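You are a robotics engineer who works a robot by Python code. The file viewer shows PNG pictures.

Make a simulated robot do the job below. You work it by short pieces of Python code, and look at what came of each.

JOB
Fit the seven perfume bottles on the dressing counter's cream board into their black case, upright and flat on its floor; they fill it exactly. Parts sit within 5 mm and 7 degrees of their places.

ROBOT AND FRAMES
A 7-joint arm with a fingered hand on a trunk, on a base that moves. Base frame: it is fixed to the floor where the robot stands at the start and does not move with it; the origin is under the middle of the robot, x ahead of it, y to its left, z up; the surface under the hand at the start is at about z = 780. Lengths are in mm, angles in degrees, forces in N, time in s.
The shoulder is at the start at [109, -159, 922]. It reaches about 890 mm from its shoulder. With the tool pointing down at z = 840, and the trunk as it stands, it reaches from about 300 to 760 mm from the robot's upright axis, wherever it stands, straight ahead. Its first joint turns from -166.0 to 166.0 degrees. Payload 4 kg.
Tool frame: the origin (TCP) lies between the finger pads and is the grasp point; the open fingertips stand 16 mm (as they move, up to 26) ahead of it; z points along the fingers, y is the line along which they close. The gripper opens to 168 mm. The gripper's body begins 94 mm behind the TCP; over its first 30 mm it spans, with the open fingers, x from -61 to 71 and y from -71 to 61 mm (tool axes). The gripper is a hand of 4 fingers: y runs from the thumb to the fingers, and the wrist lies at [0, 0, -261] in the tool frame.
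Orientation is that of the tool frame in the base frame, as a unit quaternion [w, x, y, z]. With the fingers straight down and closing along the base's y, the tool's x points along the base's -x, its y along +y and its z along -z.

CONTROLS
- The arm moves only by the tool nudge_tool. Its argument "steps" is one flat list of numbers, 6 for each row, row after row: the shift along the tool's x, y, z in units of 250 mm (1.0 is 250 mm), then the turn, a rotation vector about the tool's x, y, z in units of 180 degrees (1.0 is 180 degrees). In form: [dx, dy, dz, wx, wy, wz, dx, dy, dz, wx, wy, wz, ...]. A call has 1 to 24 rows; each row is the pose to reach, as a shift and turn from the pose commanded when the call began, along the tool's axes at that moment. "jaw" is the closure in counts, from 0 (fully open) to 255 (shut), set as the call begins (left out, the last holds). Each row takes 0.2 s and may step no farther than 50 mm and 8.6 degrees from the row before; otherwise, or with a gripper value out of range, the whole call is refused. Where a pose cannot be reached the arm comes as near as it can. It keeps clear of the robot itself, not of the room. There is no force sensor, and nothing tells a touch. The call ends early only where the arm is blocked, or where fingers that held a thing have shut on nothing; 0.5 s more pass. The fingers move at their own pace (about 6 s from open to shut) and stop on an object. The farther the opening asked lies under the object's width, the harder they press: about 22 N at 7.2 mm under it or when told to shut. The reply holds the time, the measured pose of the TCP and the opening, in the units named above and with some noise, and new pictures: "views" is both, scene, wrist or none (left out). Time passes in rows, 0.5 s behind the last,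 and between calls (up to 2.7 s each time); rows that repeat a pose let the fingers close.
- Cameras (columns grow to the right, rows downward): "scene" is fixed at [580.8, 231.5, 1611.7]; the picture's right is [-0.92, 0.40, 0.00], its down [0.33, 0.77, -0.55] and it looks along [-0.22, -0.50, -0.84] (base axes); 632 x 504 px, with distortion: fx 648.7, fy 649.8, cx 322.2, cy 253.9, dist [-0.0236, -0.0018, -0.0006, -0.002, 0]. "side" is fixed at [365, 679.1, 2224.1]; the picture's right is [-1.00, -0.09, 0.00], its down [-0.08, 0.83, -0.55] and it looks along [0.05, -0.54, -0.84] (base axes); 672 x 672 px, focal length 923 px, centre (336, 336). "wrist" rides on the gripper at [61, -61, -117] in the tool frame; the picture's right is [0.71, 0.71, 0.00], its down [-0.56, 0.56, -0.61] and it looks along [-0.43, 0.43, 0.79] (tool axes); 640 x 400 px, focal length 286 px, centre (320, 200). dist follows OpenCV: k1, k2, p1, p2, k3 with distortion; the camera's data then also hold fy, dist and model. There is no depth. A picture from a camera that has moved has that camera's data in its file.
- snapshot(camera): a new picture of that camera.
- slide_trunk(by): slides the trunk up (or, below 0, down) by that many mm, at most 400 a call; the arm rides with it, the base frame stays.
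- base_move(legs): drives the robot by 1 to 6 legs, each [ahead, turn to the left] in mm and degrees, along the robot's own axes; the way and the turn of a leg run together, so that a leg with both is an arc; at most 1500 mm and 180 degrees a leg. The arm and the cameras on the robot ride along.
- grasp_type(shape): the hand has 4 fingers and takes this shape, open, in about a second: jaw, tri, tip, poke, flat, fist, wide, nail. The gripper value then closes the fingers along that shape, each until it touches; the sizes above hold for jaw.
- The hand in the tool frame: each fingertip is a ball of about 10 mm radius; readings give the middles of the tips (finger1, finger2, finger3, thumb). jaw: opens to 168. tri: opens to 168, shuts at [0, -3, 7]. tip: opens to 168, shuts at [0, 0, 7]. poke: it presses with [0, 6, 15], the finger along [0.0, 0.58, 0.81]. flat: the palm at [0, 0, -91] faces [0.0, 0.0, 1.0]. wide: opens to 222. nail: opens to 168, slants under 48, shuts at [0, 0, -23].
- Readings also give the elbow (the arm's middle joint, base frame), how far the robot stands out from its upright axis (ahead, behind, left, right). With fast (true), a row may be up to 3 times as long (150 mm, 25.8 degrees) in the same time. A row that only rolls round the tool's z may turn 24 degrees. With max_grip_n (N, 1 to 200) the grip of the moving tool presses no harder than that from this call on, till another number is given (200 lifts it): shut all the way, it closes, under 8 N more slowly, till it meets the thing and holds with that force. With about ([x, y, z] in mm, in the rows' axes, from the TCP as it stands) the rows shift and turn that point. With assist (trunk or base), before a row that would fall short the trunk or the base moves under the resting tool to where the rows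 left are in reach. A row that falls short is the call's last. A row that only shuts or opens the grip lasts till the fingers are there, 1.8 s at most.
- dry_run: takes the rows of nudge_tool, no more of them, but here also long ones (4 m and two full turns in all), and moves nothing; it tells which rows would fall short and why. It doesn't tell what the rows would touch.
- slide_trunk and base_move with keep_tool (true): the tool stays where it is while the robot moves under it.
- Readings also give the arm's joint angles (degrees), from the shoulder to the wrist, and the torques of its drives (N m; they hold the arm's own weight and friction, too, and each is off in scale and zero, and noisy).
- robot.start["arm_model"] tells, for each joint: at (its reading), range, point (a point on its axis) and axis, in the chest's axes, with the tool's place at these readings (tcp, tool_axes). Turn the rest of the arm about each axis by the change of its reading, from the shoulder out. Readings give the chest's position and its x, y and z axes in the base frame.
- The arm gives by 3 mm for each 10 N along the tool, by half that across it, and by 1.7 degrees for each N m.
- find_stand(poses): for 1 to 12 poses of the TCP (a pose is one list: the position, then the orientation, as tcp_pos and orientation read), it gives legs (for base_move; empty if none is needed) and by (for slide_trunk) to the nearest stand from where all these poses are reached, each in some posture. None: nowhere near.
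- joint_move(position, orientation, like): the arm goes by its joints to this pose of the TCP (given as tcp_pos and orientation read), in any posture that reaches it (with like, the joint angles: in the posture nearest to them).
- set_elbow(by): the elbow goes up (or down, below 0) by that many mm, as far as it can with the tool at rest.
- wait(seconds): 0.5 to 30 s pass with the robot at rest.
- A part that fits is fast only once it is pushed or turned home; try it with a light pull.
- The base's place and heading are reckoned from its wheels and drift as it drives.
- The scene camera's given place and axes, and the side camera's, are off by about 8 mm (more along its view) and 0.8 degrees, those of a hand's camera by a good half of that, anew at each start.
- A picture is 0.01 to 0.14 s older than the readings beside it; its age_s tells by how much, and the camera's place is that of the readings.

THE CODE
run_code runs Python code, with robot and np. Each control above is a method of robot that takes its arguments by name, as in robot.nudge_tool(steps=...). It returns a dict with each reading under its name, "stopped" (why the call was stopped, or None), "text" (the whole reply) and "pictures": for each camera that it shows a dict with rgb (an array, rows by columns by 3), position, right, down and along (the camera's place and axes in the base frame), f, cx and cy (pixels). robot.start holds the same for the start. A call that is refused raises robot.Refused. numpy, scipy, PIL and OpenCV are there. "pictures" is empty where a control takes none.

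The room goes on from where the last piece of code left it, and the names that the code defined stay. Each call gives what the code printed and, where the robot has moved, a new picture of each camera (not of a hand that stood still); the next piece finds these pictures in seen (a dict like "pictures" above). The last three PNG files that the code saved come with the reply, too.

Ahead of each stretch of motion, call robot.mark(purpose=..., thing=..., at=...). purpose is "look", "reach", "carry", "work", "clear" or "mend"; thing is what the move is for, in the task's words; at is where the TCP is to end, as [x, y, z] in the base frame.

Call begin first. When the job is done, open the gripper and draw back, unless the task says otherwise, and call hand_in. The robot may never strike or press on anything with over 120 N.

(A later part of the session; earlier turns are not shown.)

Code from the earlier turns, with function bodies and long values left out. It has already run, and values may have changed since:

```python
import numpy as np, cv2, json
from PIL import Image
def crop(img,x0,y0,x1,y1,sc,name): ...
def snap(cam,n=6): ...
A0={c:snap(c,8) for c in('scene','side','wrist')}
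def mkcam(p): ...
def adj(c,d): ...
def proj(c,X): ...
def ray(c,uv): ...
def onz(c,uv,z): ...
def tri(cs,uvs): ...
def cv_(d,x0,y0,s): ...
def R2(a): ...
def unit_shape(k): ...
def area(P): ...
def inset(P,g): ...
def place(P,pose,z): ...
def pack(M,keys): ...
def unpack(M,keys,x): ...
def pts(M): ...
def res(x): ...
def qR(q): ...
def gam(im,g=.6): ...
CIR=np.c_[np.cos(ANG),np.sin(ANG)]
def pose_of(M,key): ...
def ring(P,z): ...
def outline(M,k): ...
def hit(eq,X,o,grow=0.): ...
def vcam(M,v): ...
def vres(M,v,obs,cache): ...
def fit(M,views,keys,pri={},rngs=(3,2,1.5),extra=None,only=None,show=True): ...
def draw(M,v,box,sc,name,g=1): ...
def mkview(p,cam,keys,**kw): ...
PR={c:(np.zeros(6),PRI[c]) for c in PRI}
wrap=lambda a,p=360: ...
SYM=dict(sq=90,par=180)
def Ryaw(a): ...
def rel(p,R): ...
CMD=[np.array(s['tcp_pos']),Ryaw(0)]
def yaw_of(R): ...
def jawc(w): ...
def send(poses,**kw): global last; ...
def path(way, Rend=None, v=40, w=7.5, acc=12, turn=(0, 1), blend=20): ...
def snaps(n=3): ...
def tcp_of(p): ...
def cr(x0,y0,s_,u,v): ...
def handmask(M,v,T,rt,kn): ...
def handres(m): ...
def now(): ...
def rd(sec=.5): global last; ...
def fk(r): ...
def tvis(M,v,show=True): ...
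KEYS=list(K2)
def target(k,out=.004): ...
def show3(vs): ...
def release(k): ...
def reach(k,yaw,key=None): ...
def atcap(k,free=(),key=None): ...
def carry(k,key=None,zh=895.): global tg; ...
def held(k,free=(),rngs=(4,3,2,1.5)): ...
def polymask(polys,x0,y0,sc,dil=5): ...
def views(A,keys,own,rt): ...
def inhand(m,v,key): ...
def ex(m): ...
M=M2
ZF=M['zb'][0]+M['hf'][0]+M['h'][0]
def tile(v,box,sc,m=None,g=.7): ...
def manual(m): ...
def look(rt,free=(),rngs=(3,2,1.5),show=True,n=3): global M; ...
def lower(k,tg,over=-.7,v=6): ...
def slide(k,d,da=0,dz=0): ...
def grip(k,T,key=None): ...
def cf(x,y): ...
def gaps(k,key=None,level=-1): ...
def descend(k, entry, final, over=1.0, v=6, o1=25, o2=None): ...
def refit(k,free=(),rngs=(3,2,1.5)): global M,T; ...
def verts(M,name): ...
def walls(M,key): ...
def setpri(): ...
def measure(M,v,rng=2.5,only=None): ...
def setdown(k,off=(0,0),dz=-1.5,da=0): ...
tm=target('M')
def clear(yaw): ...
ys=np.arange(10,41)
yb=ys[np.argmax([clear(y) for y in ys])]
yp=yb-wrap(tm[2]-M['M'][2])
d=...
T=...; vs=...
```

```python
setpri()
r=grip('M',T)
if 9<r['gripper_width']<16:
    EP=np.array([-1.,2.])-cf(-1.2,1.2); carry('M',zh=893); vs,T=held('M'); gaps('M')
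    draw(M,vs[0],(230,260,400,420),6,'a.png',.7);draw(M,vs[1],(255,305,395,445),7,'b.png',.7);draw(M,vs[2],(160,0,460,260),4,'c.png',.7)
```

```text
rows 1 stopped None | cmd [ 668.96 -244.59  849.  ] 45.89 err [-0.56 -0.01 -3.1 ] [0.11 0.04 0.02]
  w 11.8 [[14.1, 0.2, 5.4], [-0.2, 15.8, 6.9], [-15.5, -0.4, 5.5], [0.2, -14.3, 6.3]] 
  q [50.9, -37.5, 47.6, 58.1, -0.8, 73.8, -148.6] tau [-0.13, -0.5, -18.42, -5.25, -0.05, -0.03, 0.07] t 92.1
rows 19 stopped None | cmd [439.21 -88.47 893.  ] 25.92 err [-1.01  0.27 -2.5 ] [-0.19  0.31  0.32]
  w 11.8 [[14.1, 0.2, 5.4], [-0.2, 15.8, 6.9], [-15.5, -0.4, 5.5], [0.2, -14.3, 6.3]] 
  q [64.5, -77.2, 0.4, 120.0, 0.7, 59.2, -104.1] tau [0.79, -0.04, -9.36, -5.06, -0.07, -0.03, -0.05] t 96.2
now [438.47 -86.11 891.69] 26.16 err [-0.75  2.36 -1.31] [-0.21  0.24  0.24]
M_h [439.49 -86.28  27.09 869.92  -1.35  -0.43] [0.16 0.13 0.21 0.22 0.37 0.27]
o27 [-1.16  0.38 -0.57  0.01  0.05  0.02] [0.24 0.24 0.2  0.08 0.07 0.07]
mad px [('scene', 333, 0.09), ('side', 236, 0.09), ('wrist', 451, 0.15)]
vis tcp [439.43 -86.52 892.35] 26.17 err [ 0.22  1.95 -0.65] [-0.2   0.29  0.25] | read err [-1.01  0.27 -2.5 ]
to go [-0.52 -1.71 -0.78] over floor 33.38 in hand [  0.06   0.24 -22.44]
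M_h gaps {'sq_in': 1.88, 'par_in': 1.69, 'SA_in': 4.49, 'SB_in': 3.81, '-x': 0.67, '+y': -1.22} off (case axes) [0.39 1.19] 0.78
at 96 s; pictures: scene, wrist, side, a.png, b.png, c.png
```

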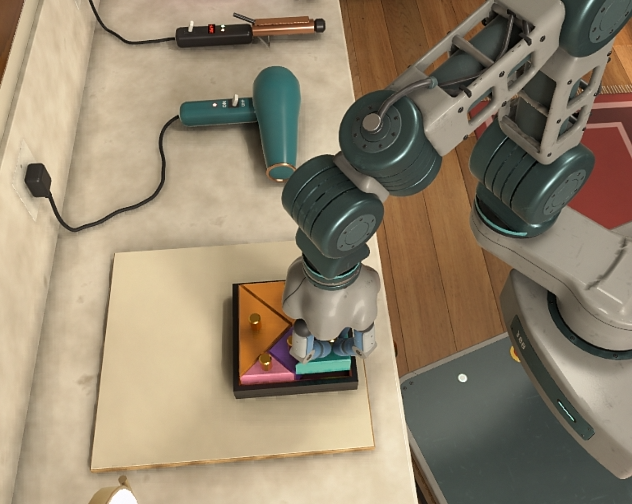

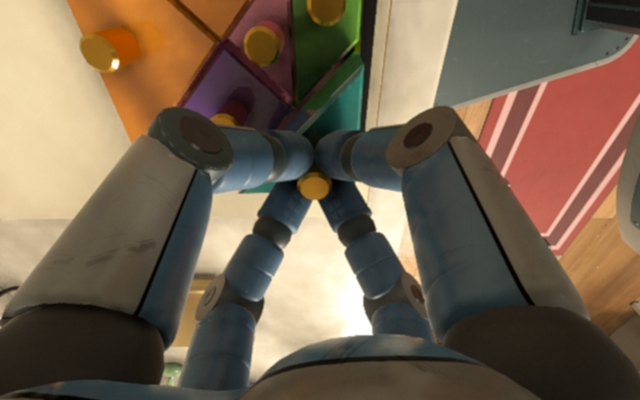

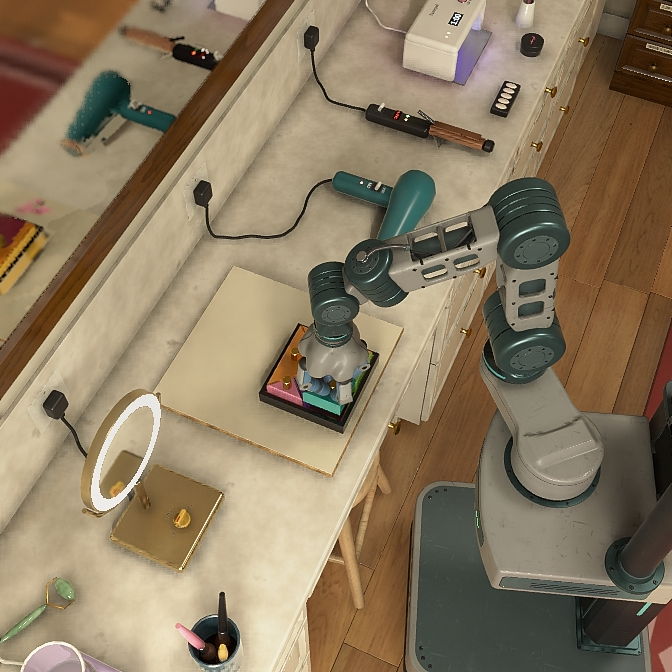

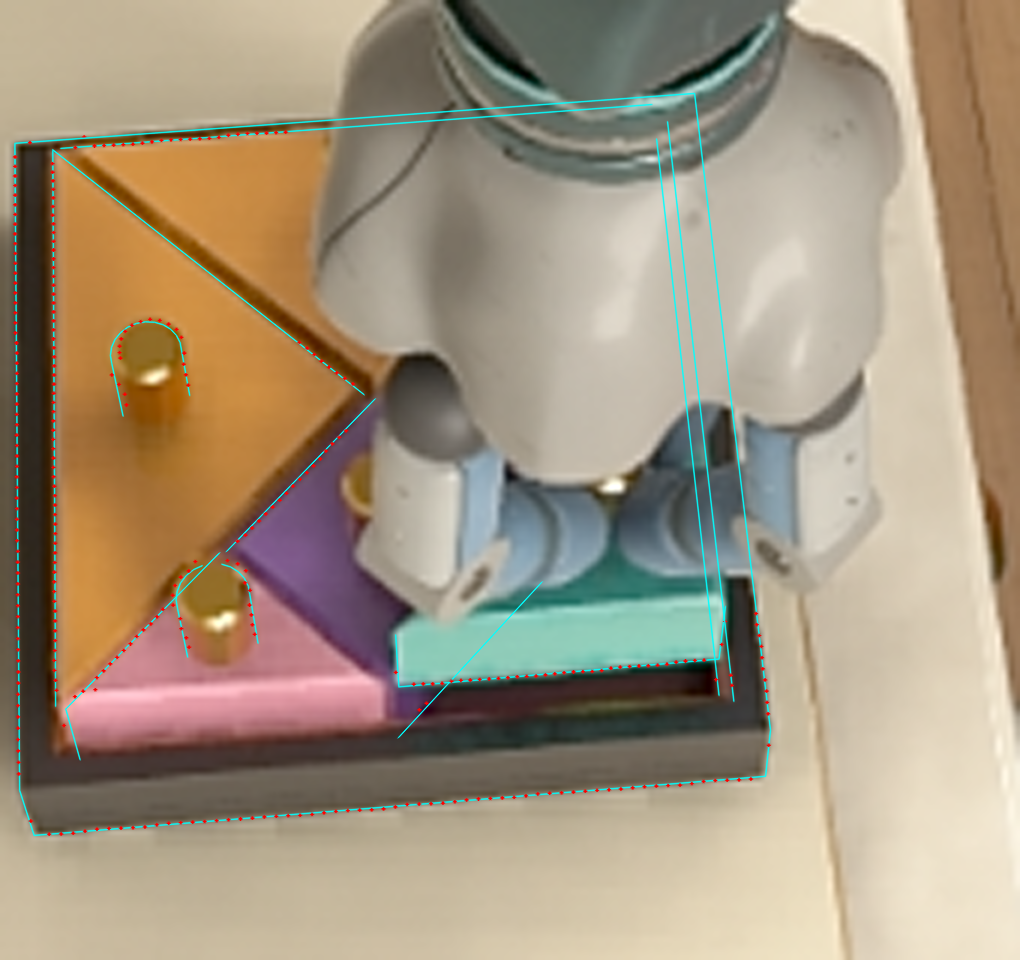

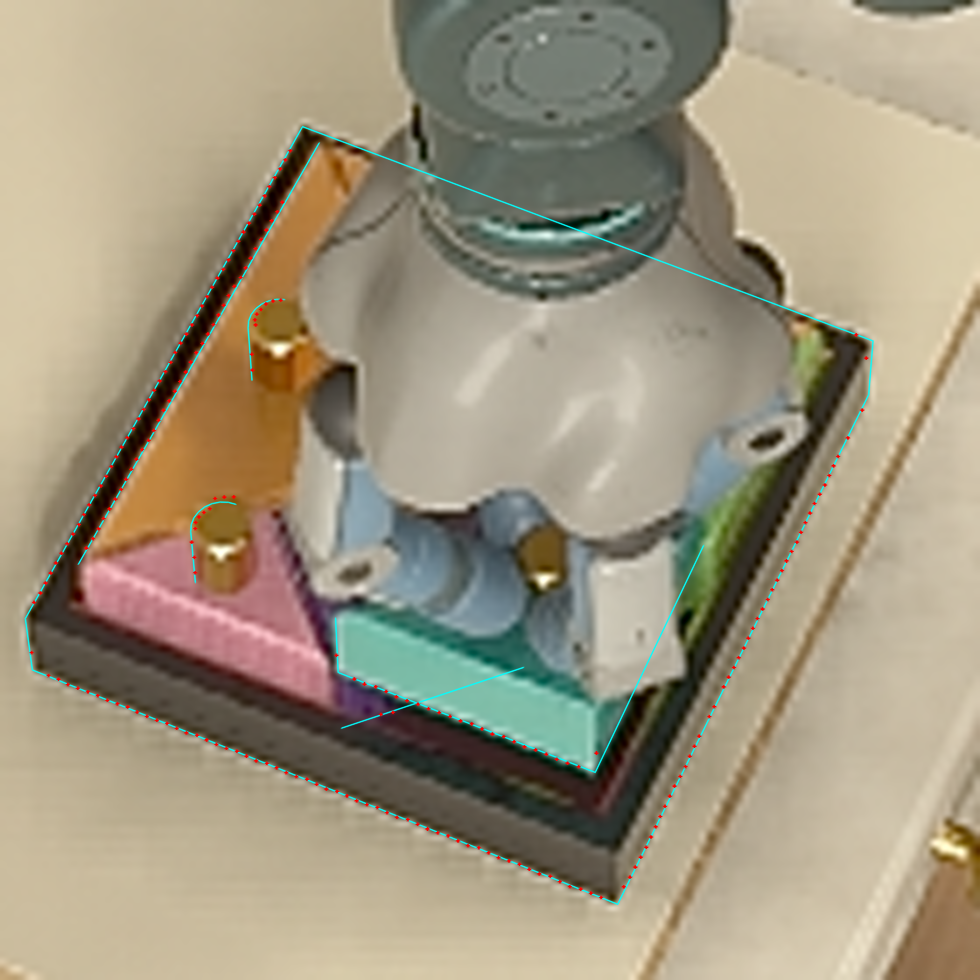

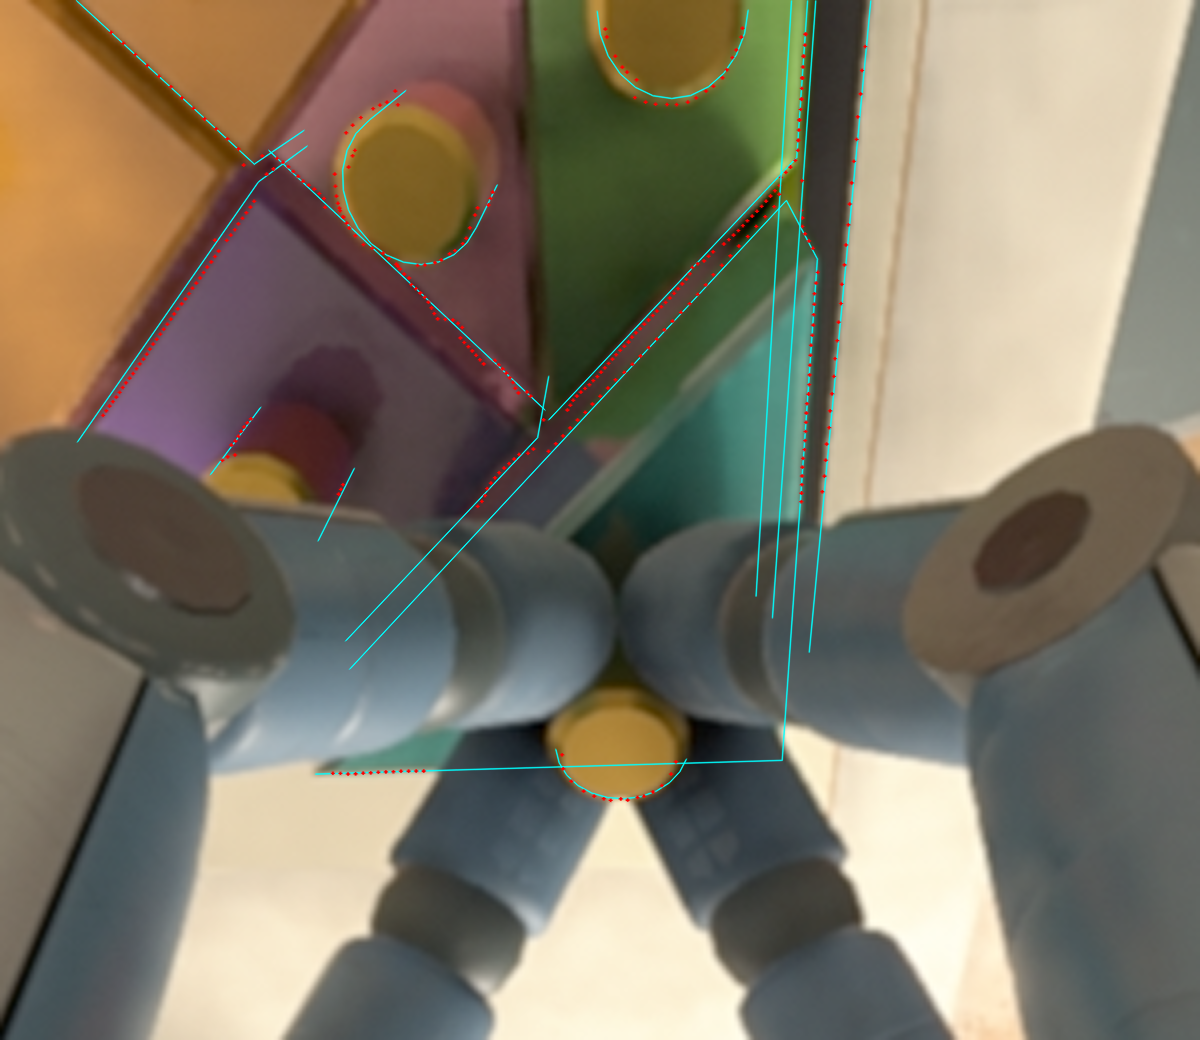

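```python
descend('M',(-.2,1.3),(.3,-.5),over=17,o1=27,v=5); vs,T=held('M',rngs=(3,2,1.5)); gaps('M'); gaps('M',level=0)
draw(M,vs[0],(230,260,400,420),6,'a.png',.7);draw(M,vs[2],(160,0,460,260),4,'c.png',.7)
```

```text
[array([-0.48,  0.15, -2.  ]), array([-0.48,  0.15, -6.38]), array([ -0.58,  -1.71, -16.38])] -0.7824058829685896
rows 6 stopped None | cmd [438.64 -90.18 876.62] 25.14 err [-0.84  0.78 -2.22] [-0.2  -0.16 -0.18]
  w 11.8 [[14.1, 0.2, 5.4], [-0.2, 15.8, 6.9], [-15.5, -0.4, 5.5], [0.2, -14.3, 6.3]] 
  q [65.2, -77.5, 1.3, 122.3, 0.8, 55.6, -103.6] tau [0.64, -0.27, -9.31, -4.9, 0.06, 0.03, 0.04] t 97.8
M_h [438.38 -88.13  26.   854.01  -0.89  -0.42] [0.15 0.12 0.23 0.24 0.41 0.28]
o28 [ 0.16  0.16  0.24 -0.01  0.04 -0.02] [0.22 0.22 0.17 0.08 0.07 0.07]
mad px [('scene', 326, 0.09), ('side', 230, 0.1), ('wrist', 393, 0.13)]
vis tcp [438.05 -88.44 876.38] 25.24 err [-0.59  1.75 -0.24] [-0.34 -0.12  0.1 ] | read err [-0.84  0.78 -2.22]
to go [0.59 0.14 0.3 ] over floor 17.47 in hand [  0.33   0.3  -22.37]
M_h gaps {'sq_in': 0.73, 'par_in': 1.54, 'SA_in': 2.61, 'SB_in': 2.94, '-x': 0.19, '+y': 1.17} off (case axes) [-0.16 -0.7 ] -0.3
M_h gaps {'sq_in': 1.25, 'par_in': 2.05, 'SA_in': 3.12, 'SB_in': 3.46, '-x': -0.16, '+y': 0.8} off (case axes) [-0.51 -0.32] -0.3
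at 98 s; pictures: scene, wrist, side, a.png, c.png
```

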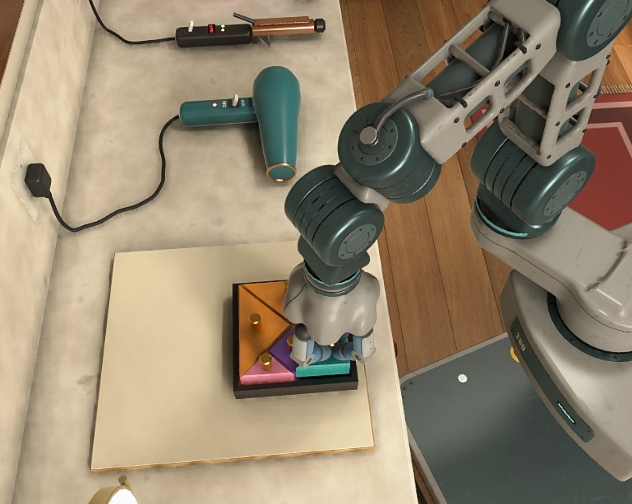

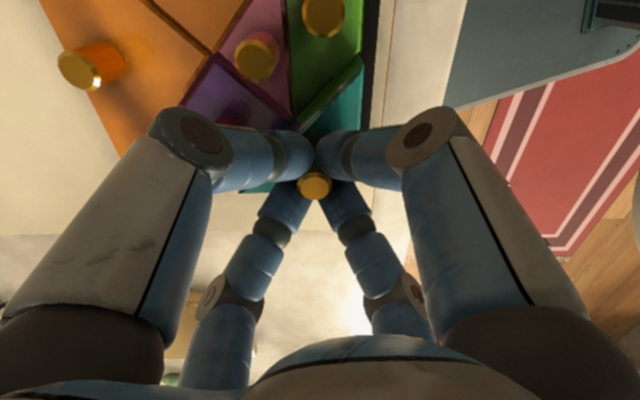

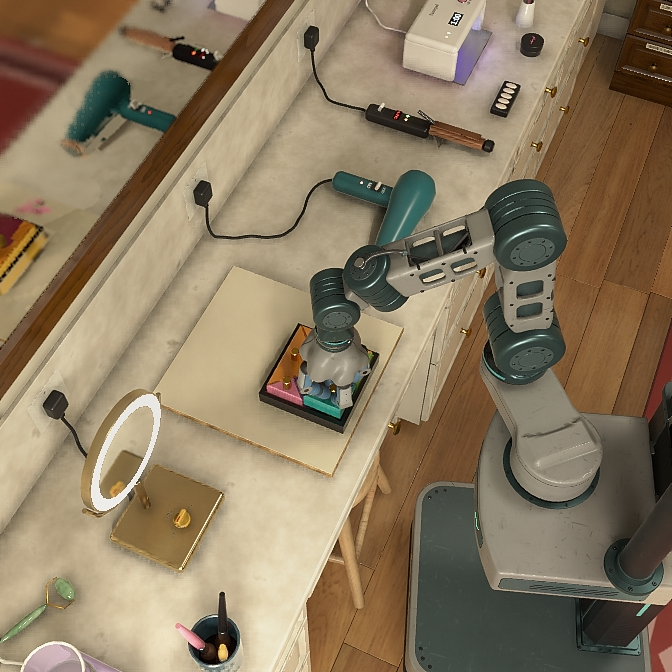

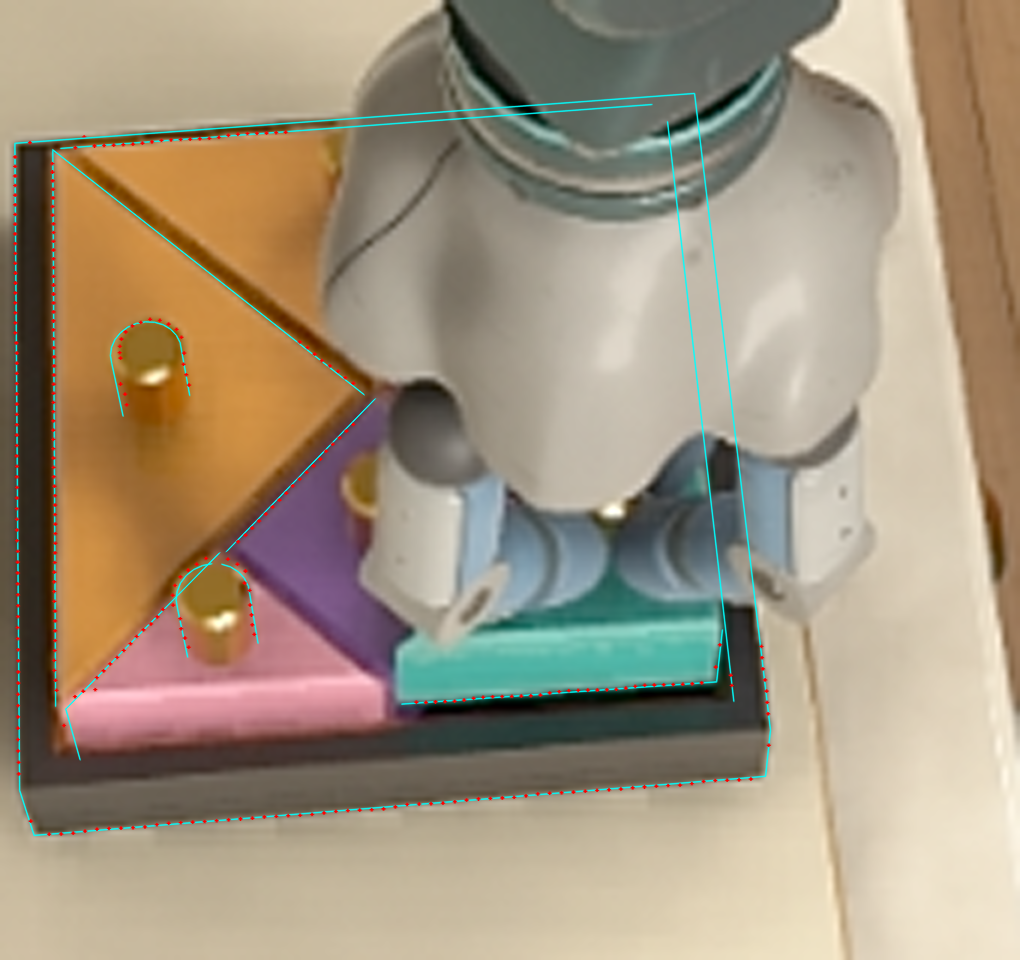

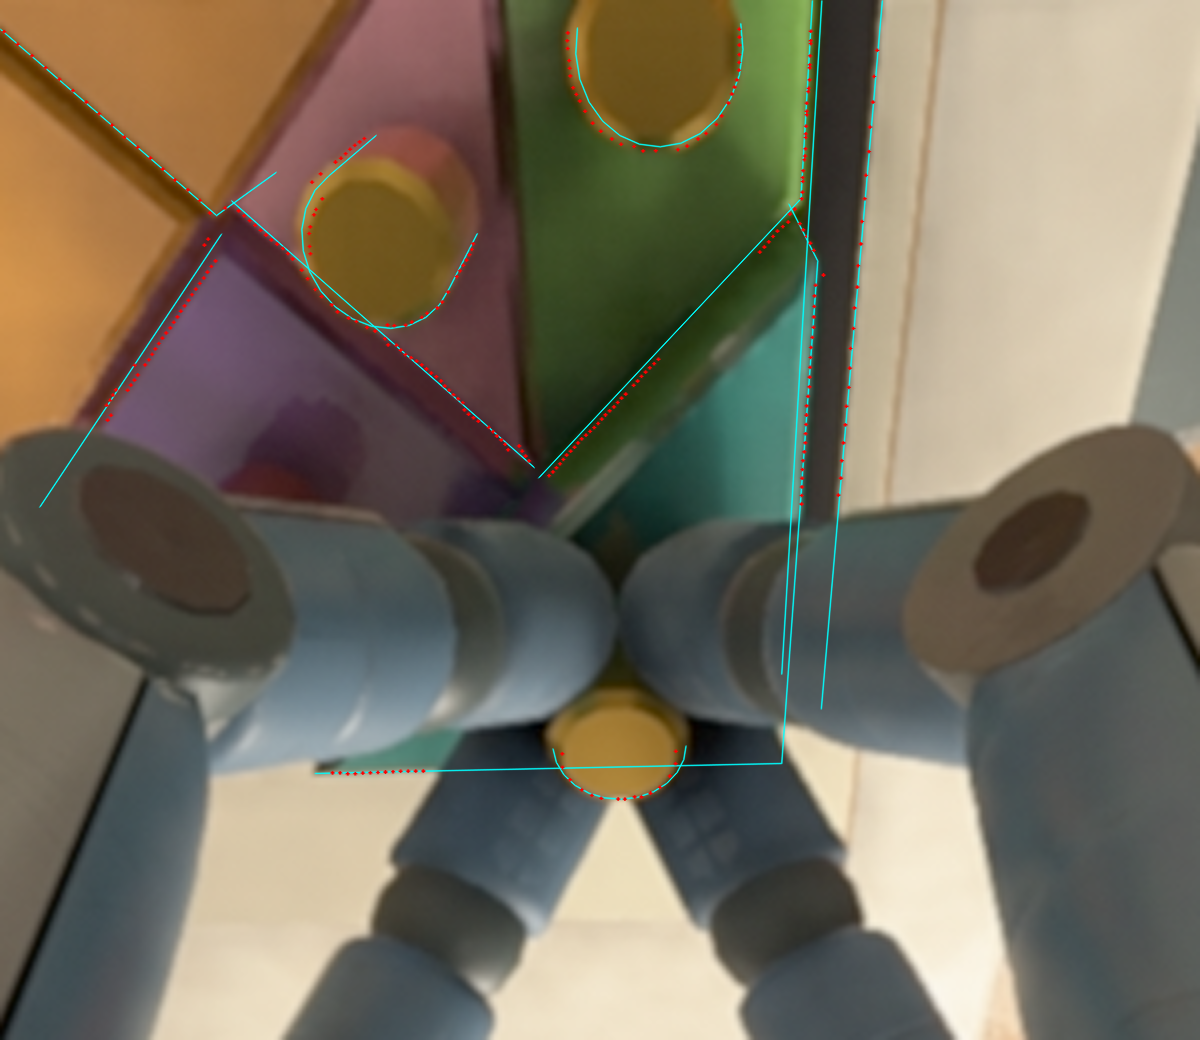

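```python
descend('M',None,(.2,-.5),over=-.3,o2=13,v=5); vs,T=held('M',rngs=(3,2,1.5)); gaps('M'); gaps('M',level=0)
```

```text
[array([ 0.45, -0.02, -4.47]), array([  0.45,  -0.02, -17.77])] 0.29938276597036406
rows 6 stopped None | cmd [439.08 -90.21 858.84] 25.44 err [ 0.02 -1.29 -1.44] [-0.2  -0.16 -0.48]
  w 11.1 [[14.1, 0.2, 5.4], [0.1, 13.8, 7.3], [-15.5, -0.4, 5.5], [0.2, -14.3, 6.3]] 
  q [65.2, -77.2, 3.3, 123.8, 0.7, 52.1, -103.8] tau [-0.09, 0.29, -8.04, -4.37, -0.16, -0.27, 0.01] t 99.2
M_h [438.41 -89.14  26.43 837.64  -0.06  -0.8 ] [0.26 0.61 0.4  0.73 0.5  0.41]
o29 [-1.13 -0.64 -1.67  0.01  0.1  -0.05] [0.18 0.18 0.15 0.07 0.06 0.06]
mad px [('scene', 296, 0.1), ('side', 203, 0.1), ('wrist', 403, 0.13)]
vis tcp [438.46 -89.46 859.07] 25.33 err [-0.62  0.75  0.23] [-0.21 -0.09 -0.1 ] | read err [ 0.02 -1.29 -1.44]
to go [ 0.56  1.15 -0.13] over floor 1.11 in hand [ -0.06   0.32 -21.43]
M_h gaps {'sq_in': 0.32, 'par_in': 0.66, 'SA_in': 2.52, 'SB_in': 2.3, '-x': 0.79, '+y': 1.65} off (case axes) [ 0.24 -1.16] 0.13
M_h gaps {'sq_in': 0.54, 'par_in': 0.87, 'SA_in': 2.88, 'SB_in': 2.52, '-x': 0.38, '+y': 1.76} off (case axes) [-0.16 -1.27] 0.13
at 99 s; pictures: scene, wrist, side
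```

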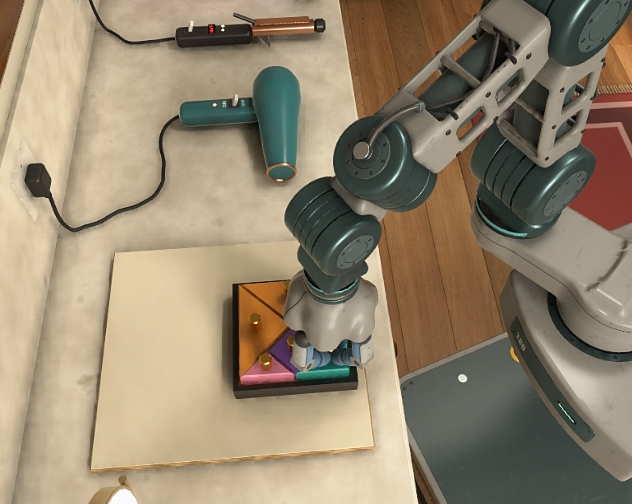

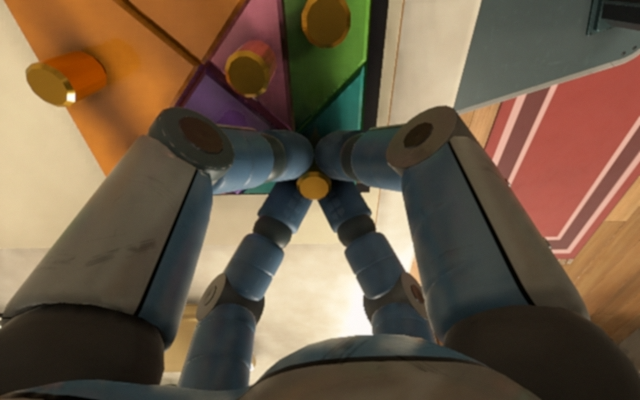

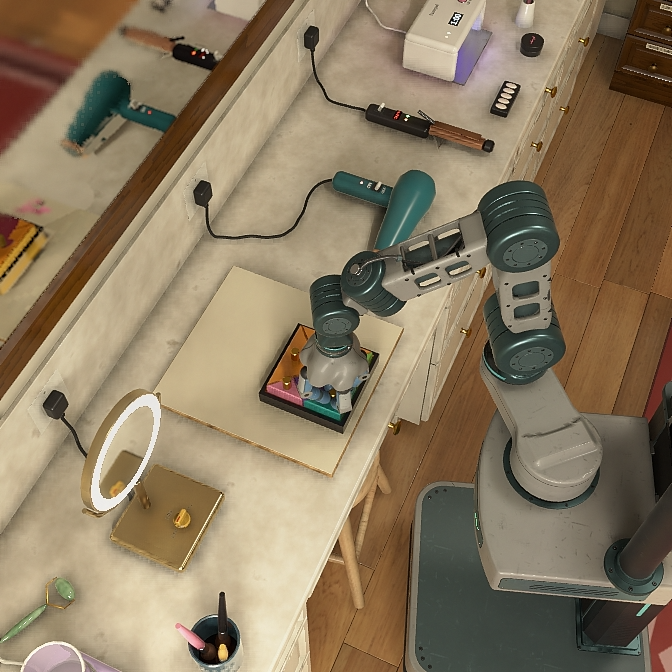

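```python
release('M')
robot.mark(purpose='clear',thing='perfume bottles in their black case',at=[425.,-245.,1010.])
send(path([np.r_[CMD[0][:2],900]],v=20,acc=6))
send(path([np.r_[CMD[0][:2],940],[425,-245,1010]],v=14,acc=5,blend=20),jaw=0)
A9=snaps(5); M['o99']=np.zeros(6); PR['o99']=(np.zeros(6),np.array([1.5,1.5,1.5,.1,.1,.1]))
rt=last['fingertips'][0][0]; vf=views(A9,KEYS,'o99',rt)
for k in KEYS: PR[k]=(M[k].copy(),np.array([2,2,2.]))
M=fit(M,vf,KEYS+['case','o99'],PR,rngs=(2,1.5))
for k in KEYS:
    n=k[:-3]; t=target(n,0); print(n,'off',round(float(np.linalg.norm(M[k][:2]-t[:2])),2),'mm',round(wrap(M[k][2]-t[2],SYM.get(n,360)),2),'deg')
crop(A9['scene']['rgb'],215,260,375,410,7,'a.png');crop(A9['side']['rgb'],250,310,390,440,8,'b.png');draw(M,vf[2],(180,30,470,290),4,'c.png',.8)
```

```text
rows 1 stopped None | cmd [439.08 -90.21 858.84] 25.44 err [ 0.22  0.21 -2.54] [-0.11 -0.03 -0.14]
  w 28.7 [[22.6, 0.3, 6.2], [0.7, 24.1, 6.0], [-23.0, -0.2, 5.0], [0.4, -23.1, 6.3]] 
  q [64.9, -77.2, 3.8, 123.8, 0.6, 51.8, -103.4] tau [0.7, 0.01, -9.19, -4.52, -0.06, 0.0, -0.04] t 100.4
rows 6 stopped None | cmd [439.08 -90.21 900.  ] 25.44 err [-1.08  1.01 -1.7 ] [-0.09 -0.14 -0.14]
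  w 28.2 [[22.6, 0.3, 6.2], [-0.3, 23.5, 6.4], [-22.8, -0.1, 7.0], [0.4, -23.1, 6.3]] 
  q [64.3, -76.4, -1.5, 120.4, 0.6, 60.3, -103.7] tau [0.22, 0.37, -7.98, -5.27, 0.0, 0.07, -0.02] t 102.0
rows 18 stopped None | cmd [ 425. -245. 1010.] 25.44 err [-1.6  0.8 -3.8] [ 0.19 -0.31 -0.25]
  w 167.6 [[93.8, 0.5, 7.3], [-0.4, 92.6, 7.1], [-93.0, 0.5, 6.8], [0.0, -93.9, 6.6]] 
  q [74.8, -63.7, -0.4, 97.2, 4.9, 82.7, -131.2] tau [-0.44, -0.37, -9.2, -5.25, 0.07, -0.05, 0.01] t 106.6
sq_in [ 479.39 -114.02 -198.91] [0.14 0.17 0.52]
LA_in [ 453.11 -192.88  -18.75] [0.17 0.13 0.14]
M_in [438.41 -89.53  26.01] [0.14 0.27 0.32]
par_in [ 411.42 -147.99 -109.03] [0.15 0.24 0.29]
LB_in [ 514.2  -164.16   71.14] [0.08 0.18 0.12]
SA_in [ 520.87 -105.47  160.62] [0.25 0.29 0.79]
SB_in [ 444.16 -142.6  -109.37] [0.21 0.33 1.05]
case [ 468.72 -148.16  -18.75] [0.05 0.07 0.05]
o99 [ 0.3   0.15 -1.09 -0.   -0.02  0.03] [0.52 0.5  0.31 0.09 0.08 0.07]
mad px [('scene', 570, 0.11), ('side', 398, 0.12), ('wrist', 619, 0.21)]
sq off 0.93 mm -0.16 deg
LA off 0.43 mm -0.0 deg
M off 1.49 mm -0.24 deg
par off 1.3 mm -0.28 deg
LB off 1.12 mm -0.11 deg
SA off 1.86 mm -0.63 deg
SB off 2.99 mm -0.62 deg
at 107 s; pictures: scene, wrist, side, a.png, b.png, c.png
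```

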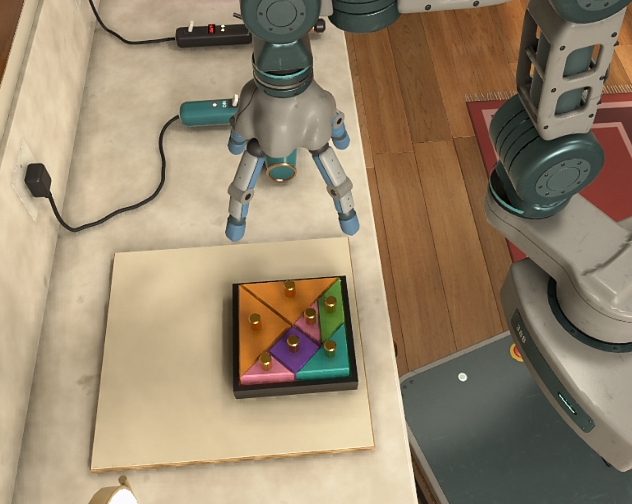

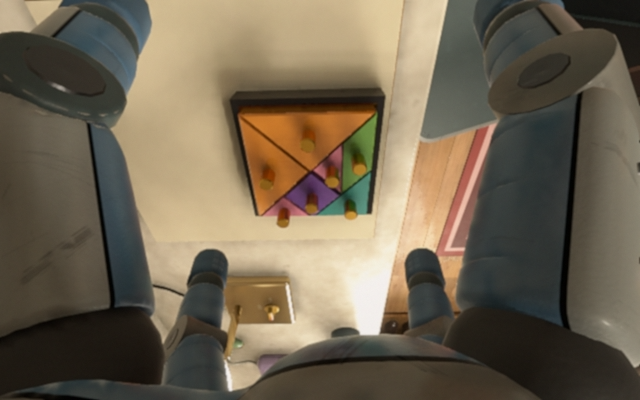

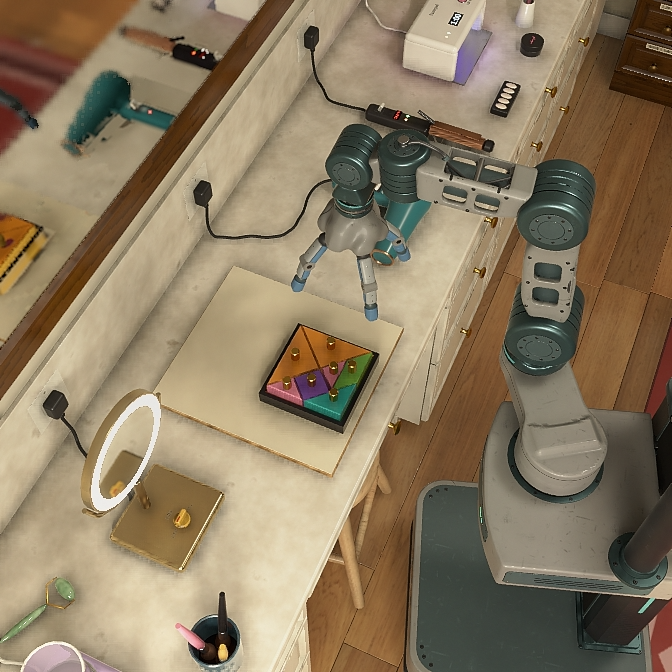

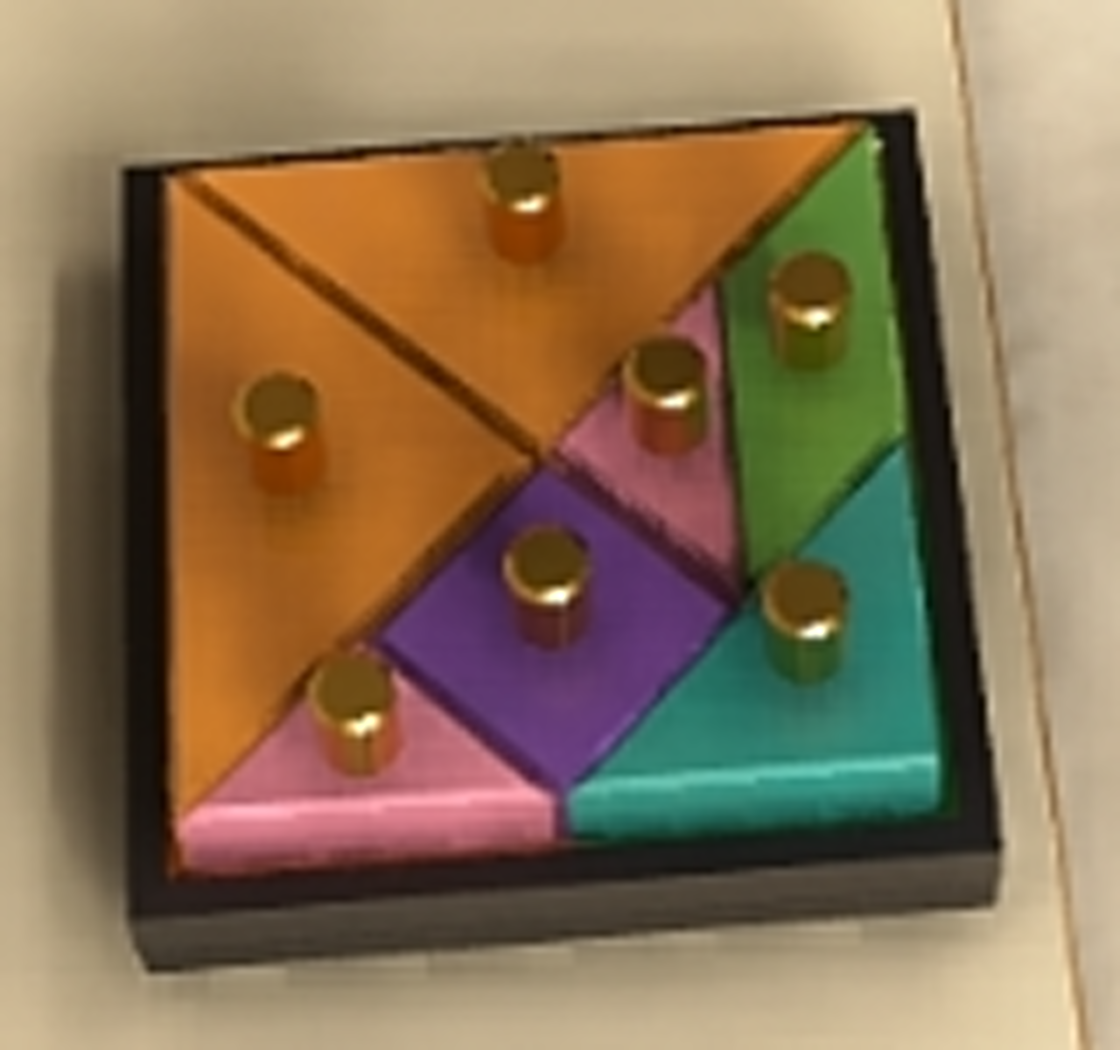

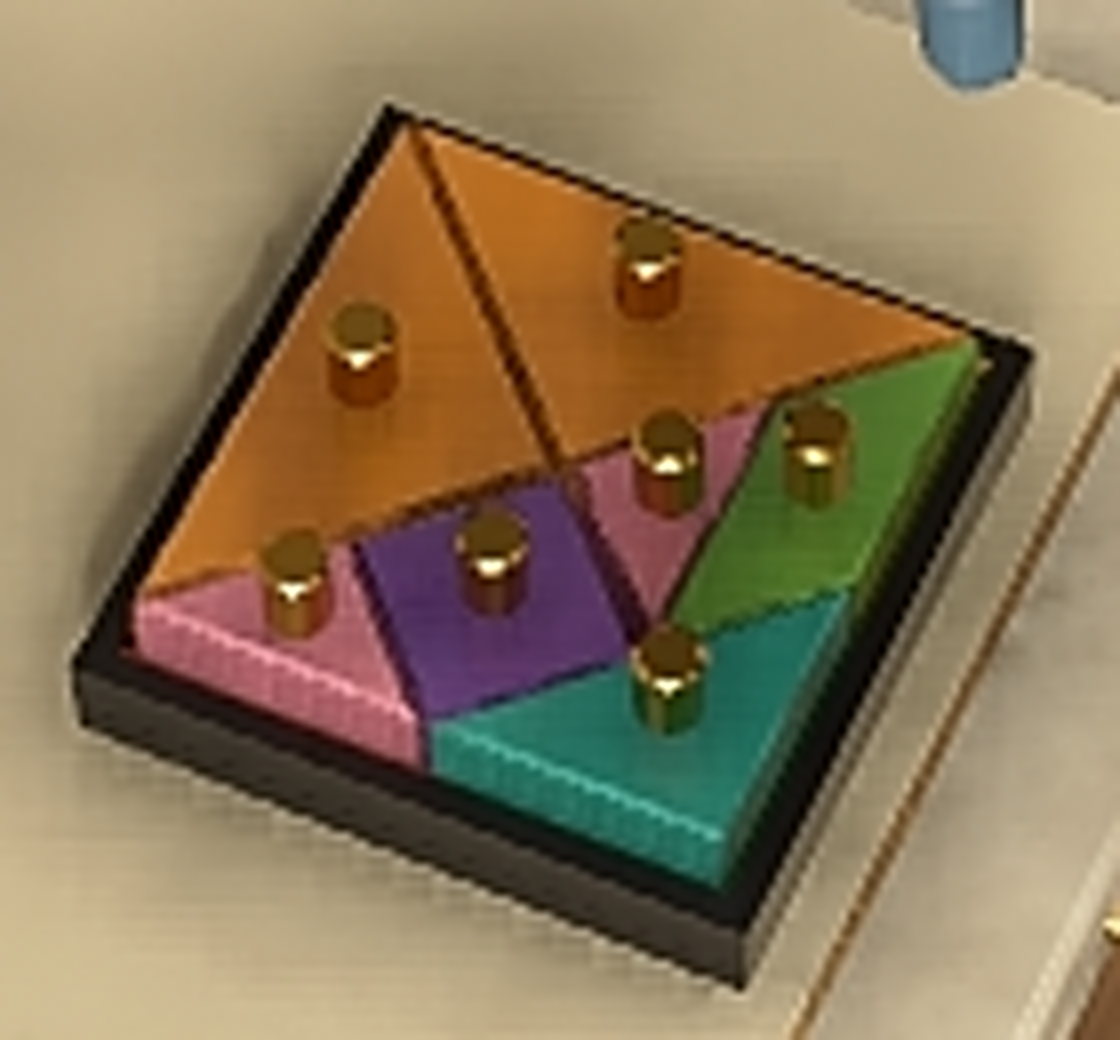

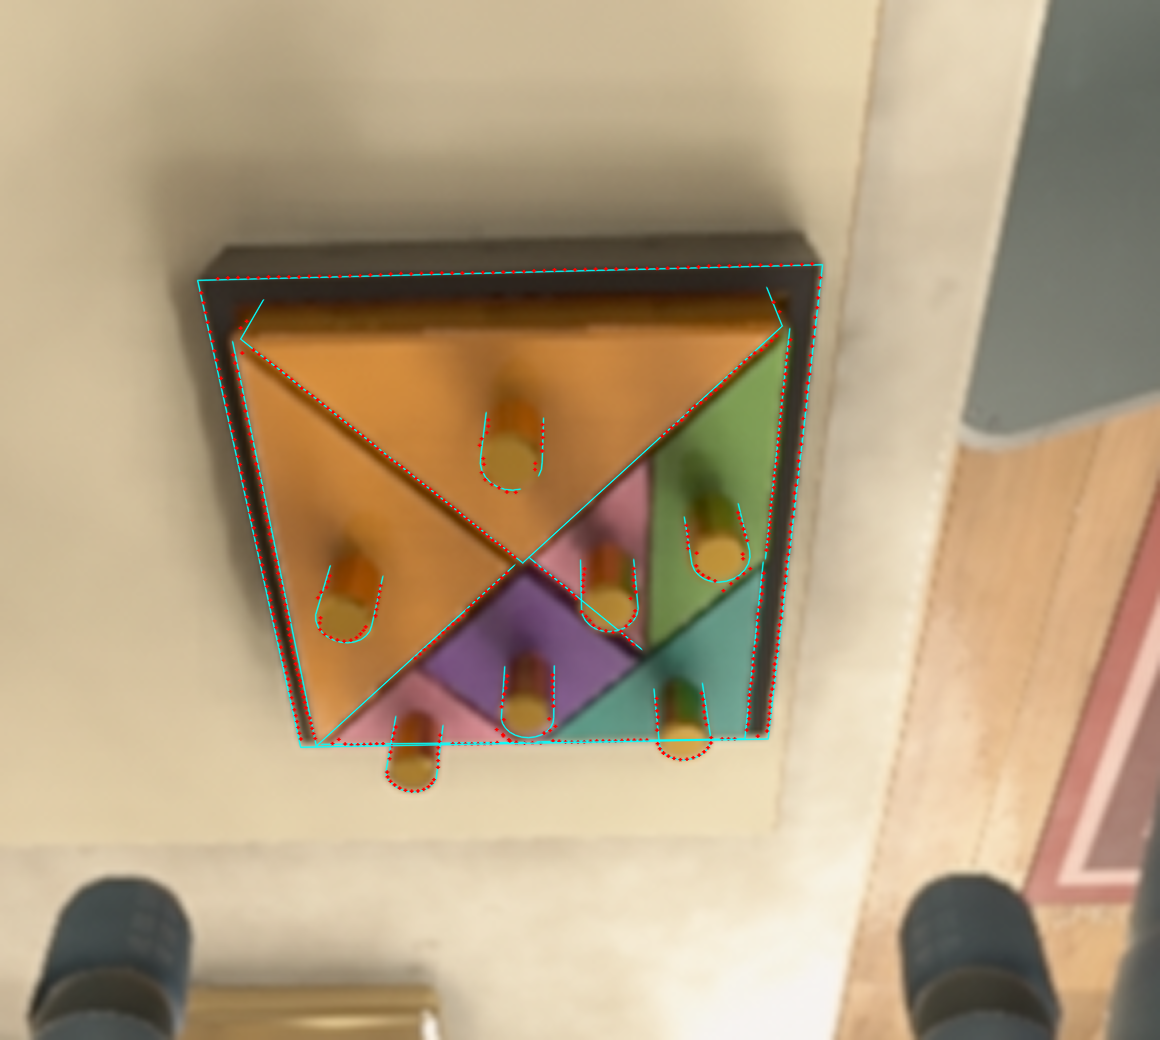

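```python
m=dict(M); pr=dict(PR)
for k in KEYS: m[k]=np.r_[M[k],ZF,0,0]; pr[k]=(m[k].copy(),np.array([4,4,4,5,3,3.]))
m=fit(m,vf,KEYS,pr,rngs=(2,1.5),show=False)
for k in KEYS: print(k,'height off floor',round(m[k][3]-ZF,2),'tilt',m[k][4:])
Image.fromarray(np.hstack([A0['side']['rgb'],np.clip(np.abs(A9['side']['rgbf']-A0['side']['rgbf'])*3,0,255).astype(np.uint8)])).save('a.png')
```

```text
sq_in height off floor 2.85 tilt [ 1.34 -0.17]
LA_in height off floor 1.71 tilt [1.34 1.12]
M_in height off floor 0.63 tilt [-0.14  0.78]
par_in height off floor 0.86 tilt [0.41 0.33]
LB_in height off floor 1.24 tilt [-0.44 -2.21]
SA_in height off floor 0.3 tilt [ 0.81 -0.65]
SB_in height off floor -0.12 tilt [ 0.99 -0.5 ]
at 107 s; pictures: a.png
```

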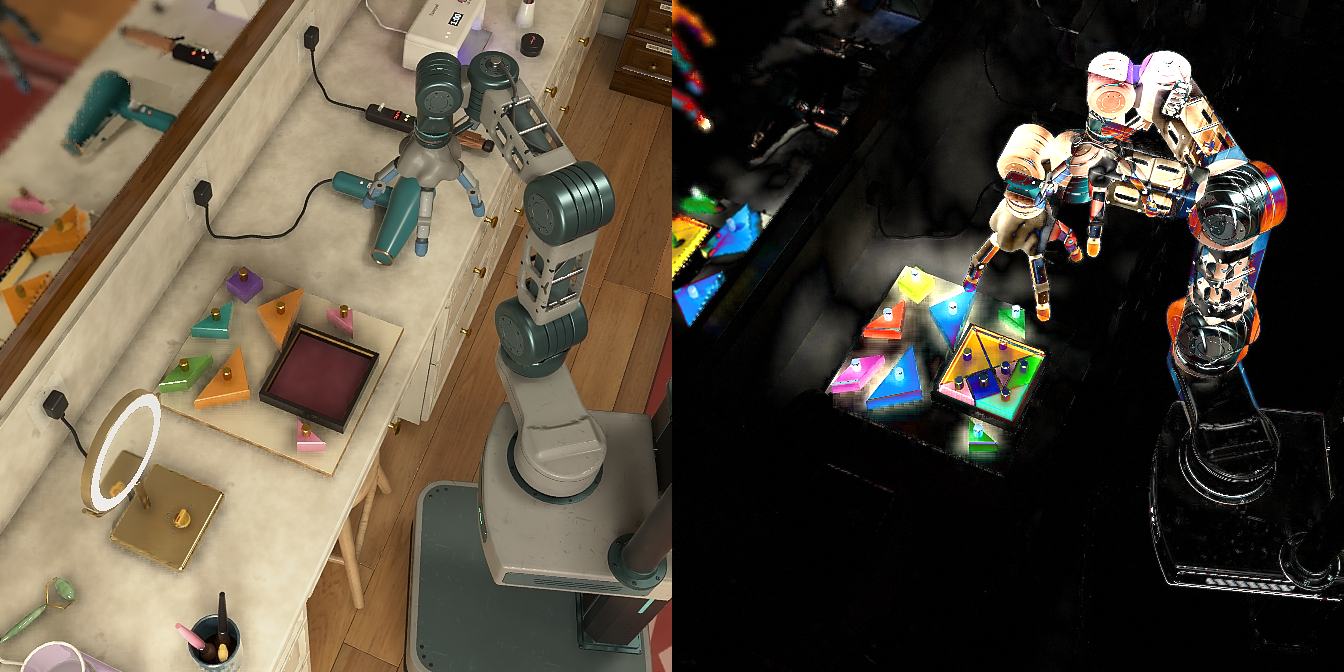

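```python
cp=dict(LA=((521,175),(648,243),(510,466)),LB=((278,407),(361,330),(345,619)),SB=((666,369),(665,439),(608,608)),par=((811,287),(816,429),(720,558)),sq=((548,563),(491,538),(527,714)),M=((804,596),(668,656),(683,737)),SA=((353,689),(293,560),(411,771)))
cs=[vcam(M,v) for v in vf]
for k,(a,b,c) in cp.items():
    X=tri(cs,[cr(215,260,7,*a),cr(250,310,8,*b),cr(180,30,4,*c)]); print(k,'cap height vs seated',round(X[2]-ZF-M['hk'][0],2),'off place',round(float(np.linalg.norm(X[:2]-target(k,0)[:2])),2))
```

```text
LA cap height vs seated 0.22 off place 0.29
LB cap height vs seated -0.51 off place 1.31
SB cap height vs seated -0.49 off place 3.26
par cap height vs seated -0.27 off place 0.91
sq cap height vs seated -1.23 off place 1.02
M cap height vs seated -1.8 off place 2.22
SA cap height vs seated -1.45 off place 2.43
at 107 s; pictures: none, as the robot has not moved
```

Request:
hand_in()

```text
Handed in.
```

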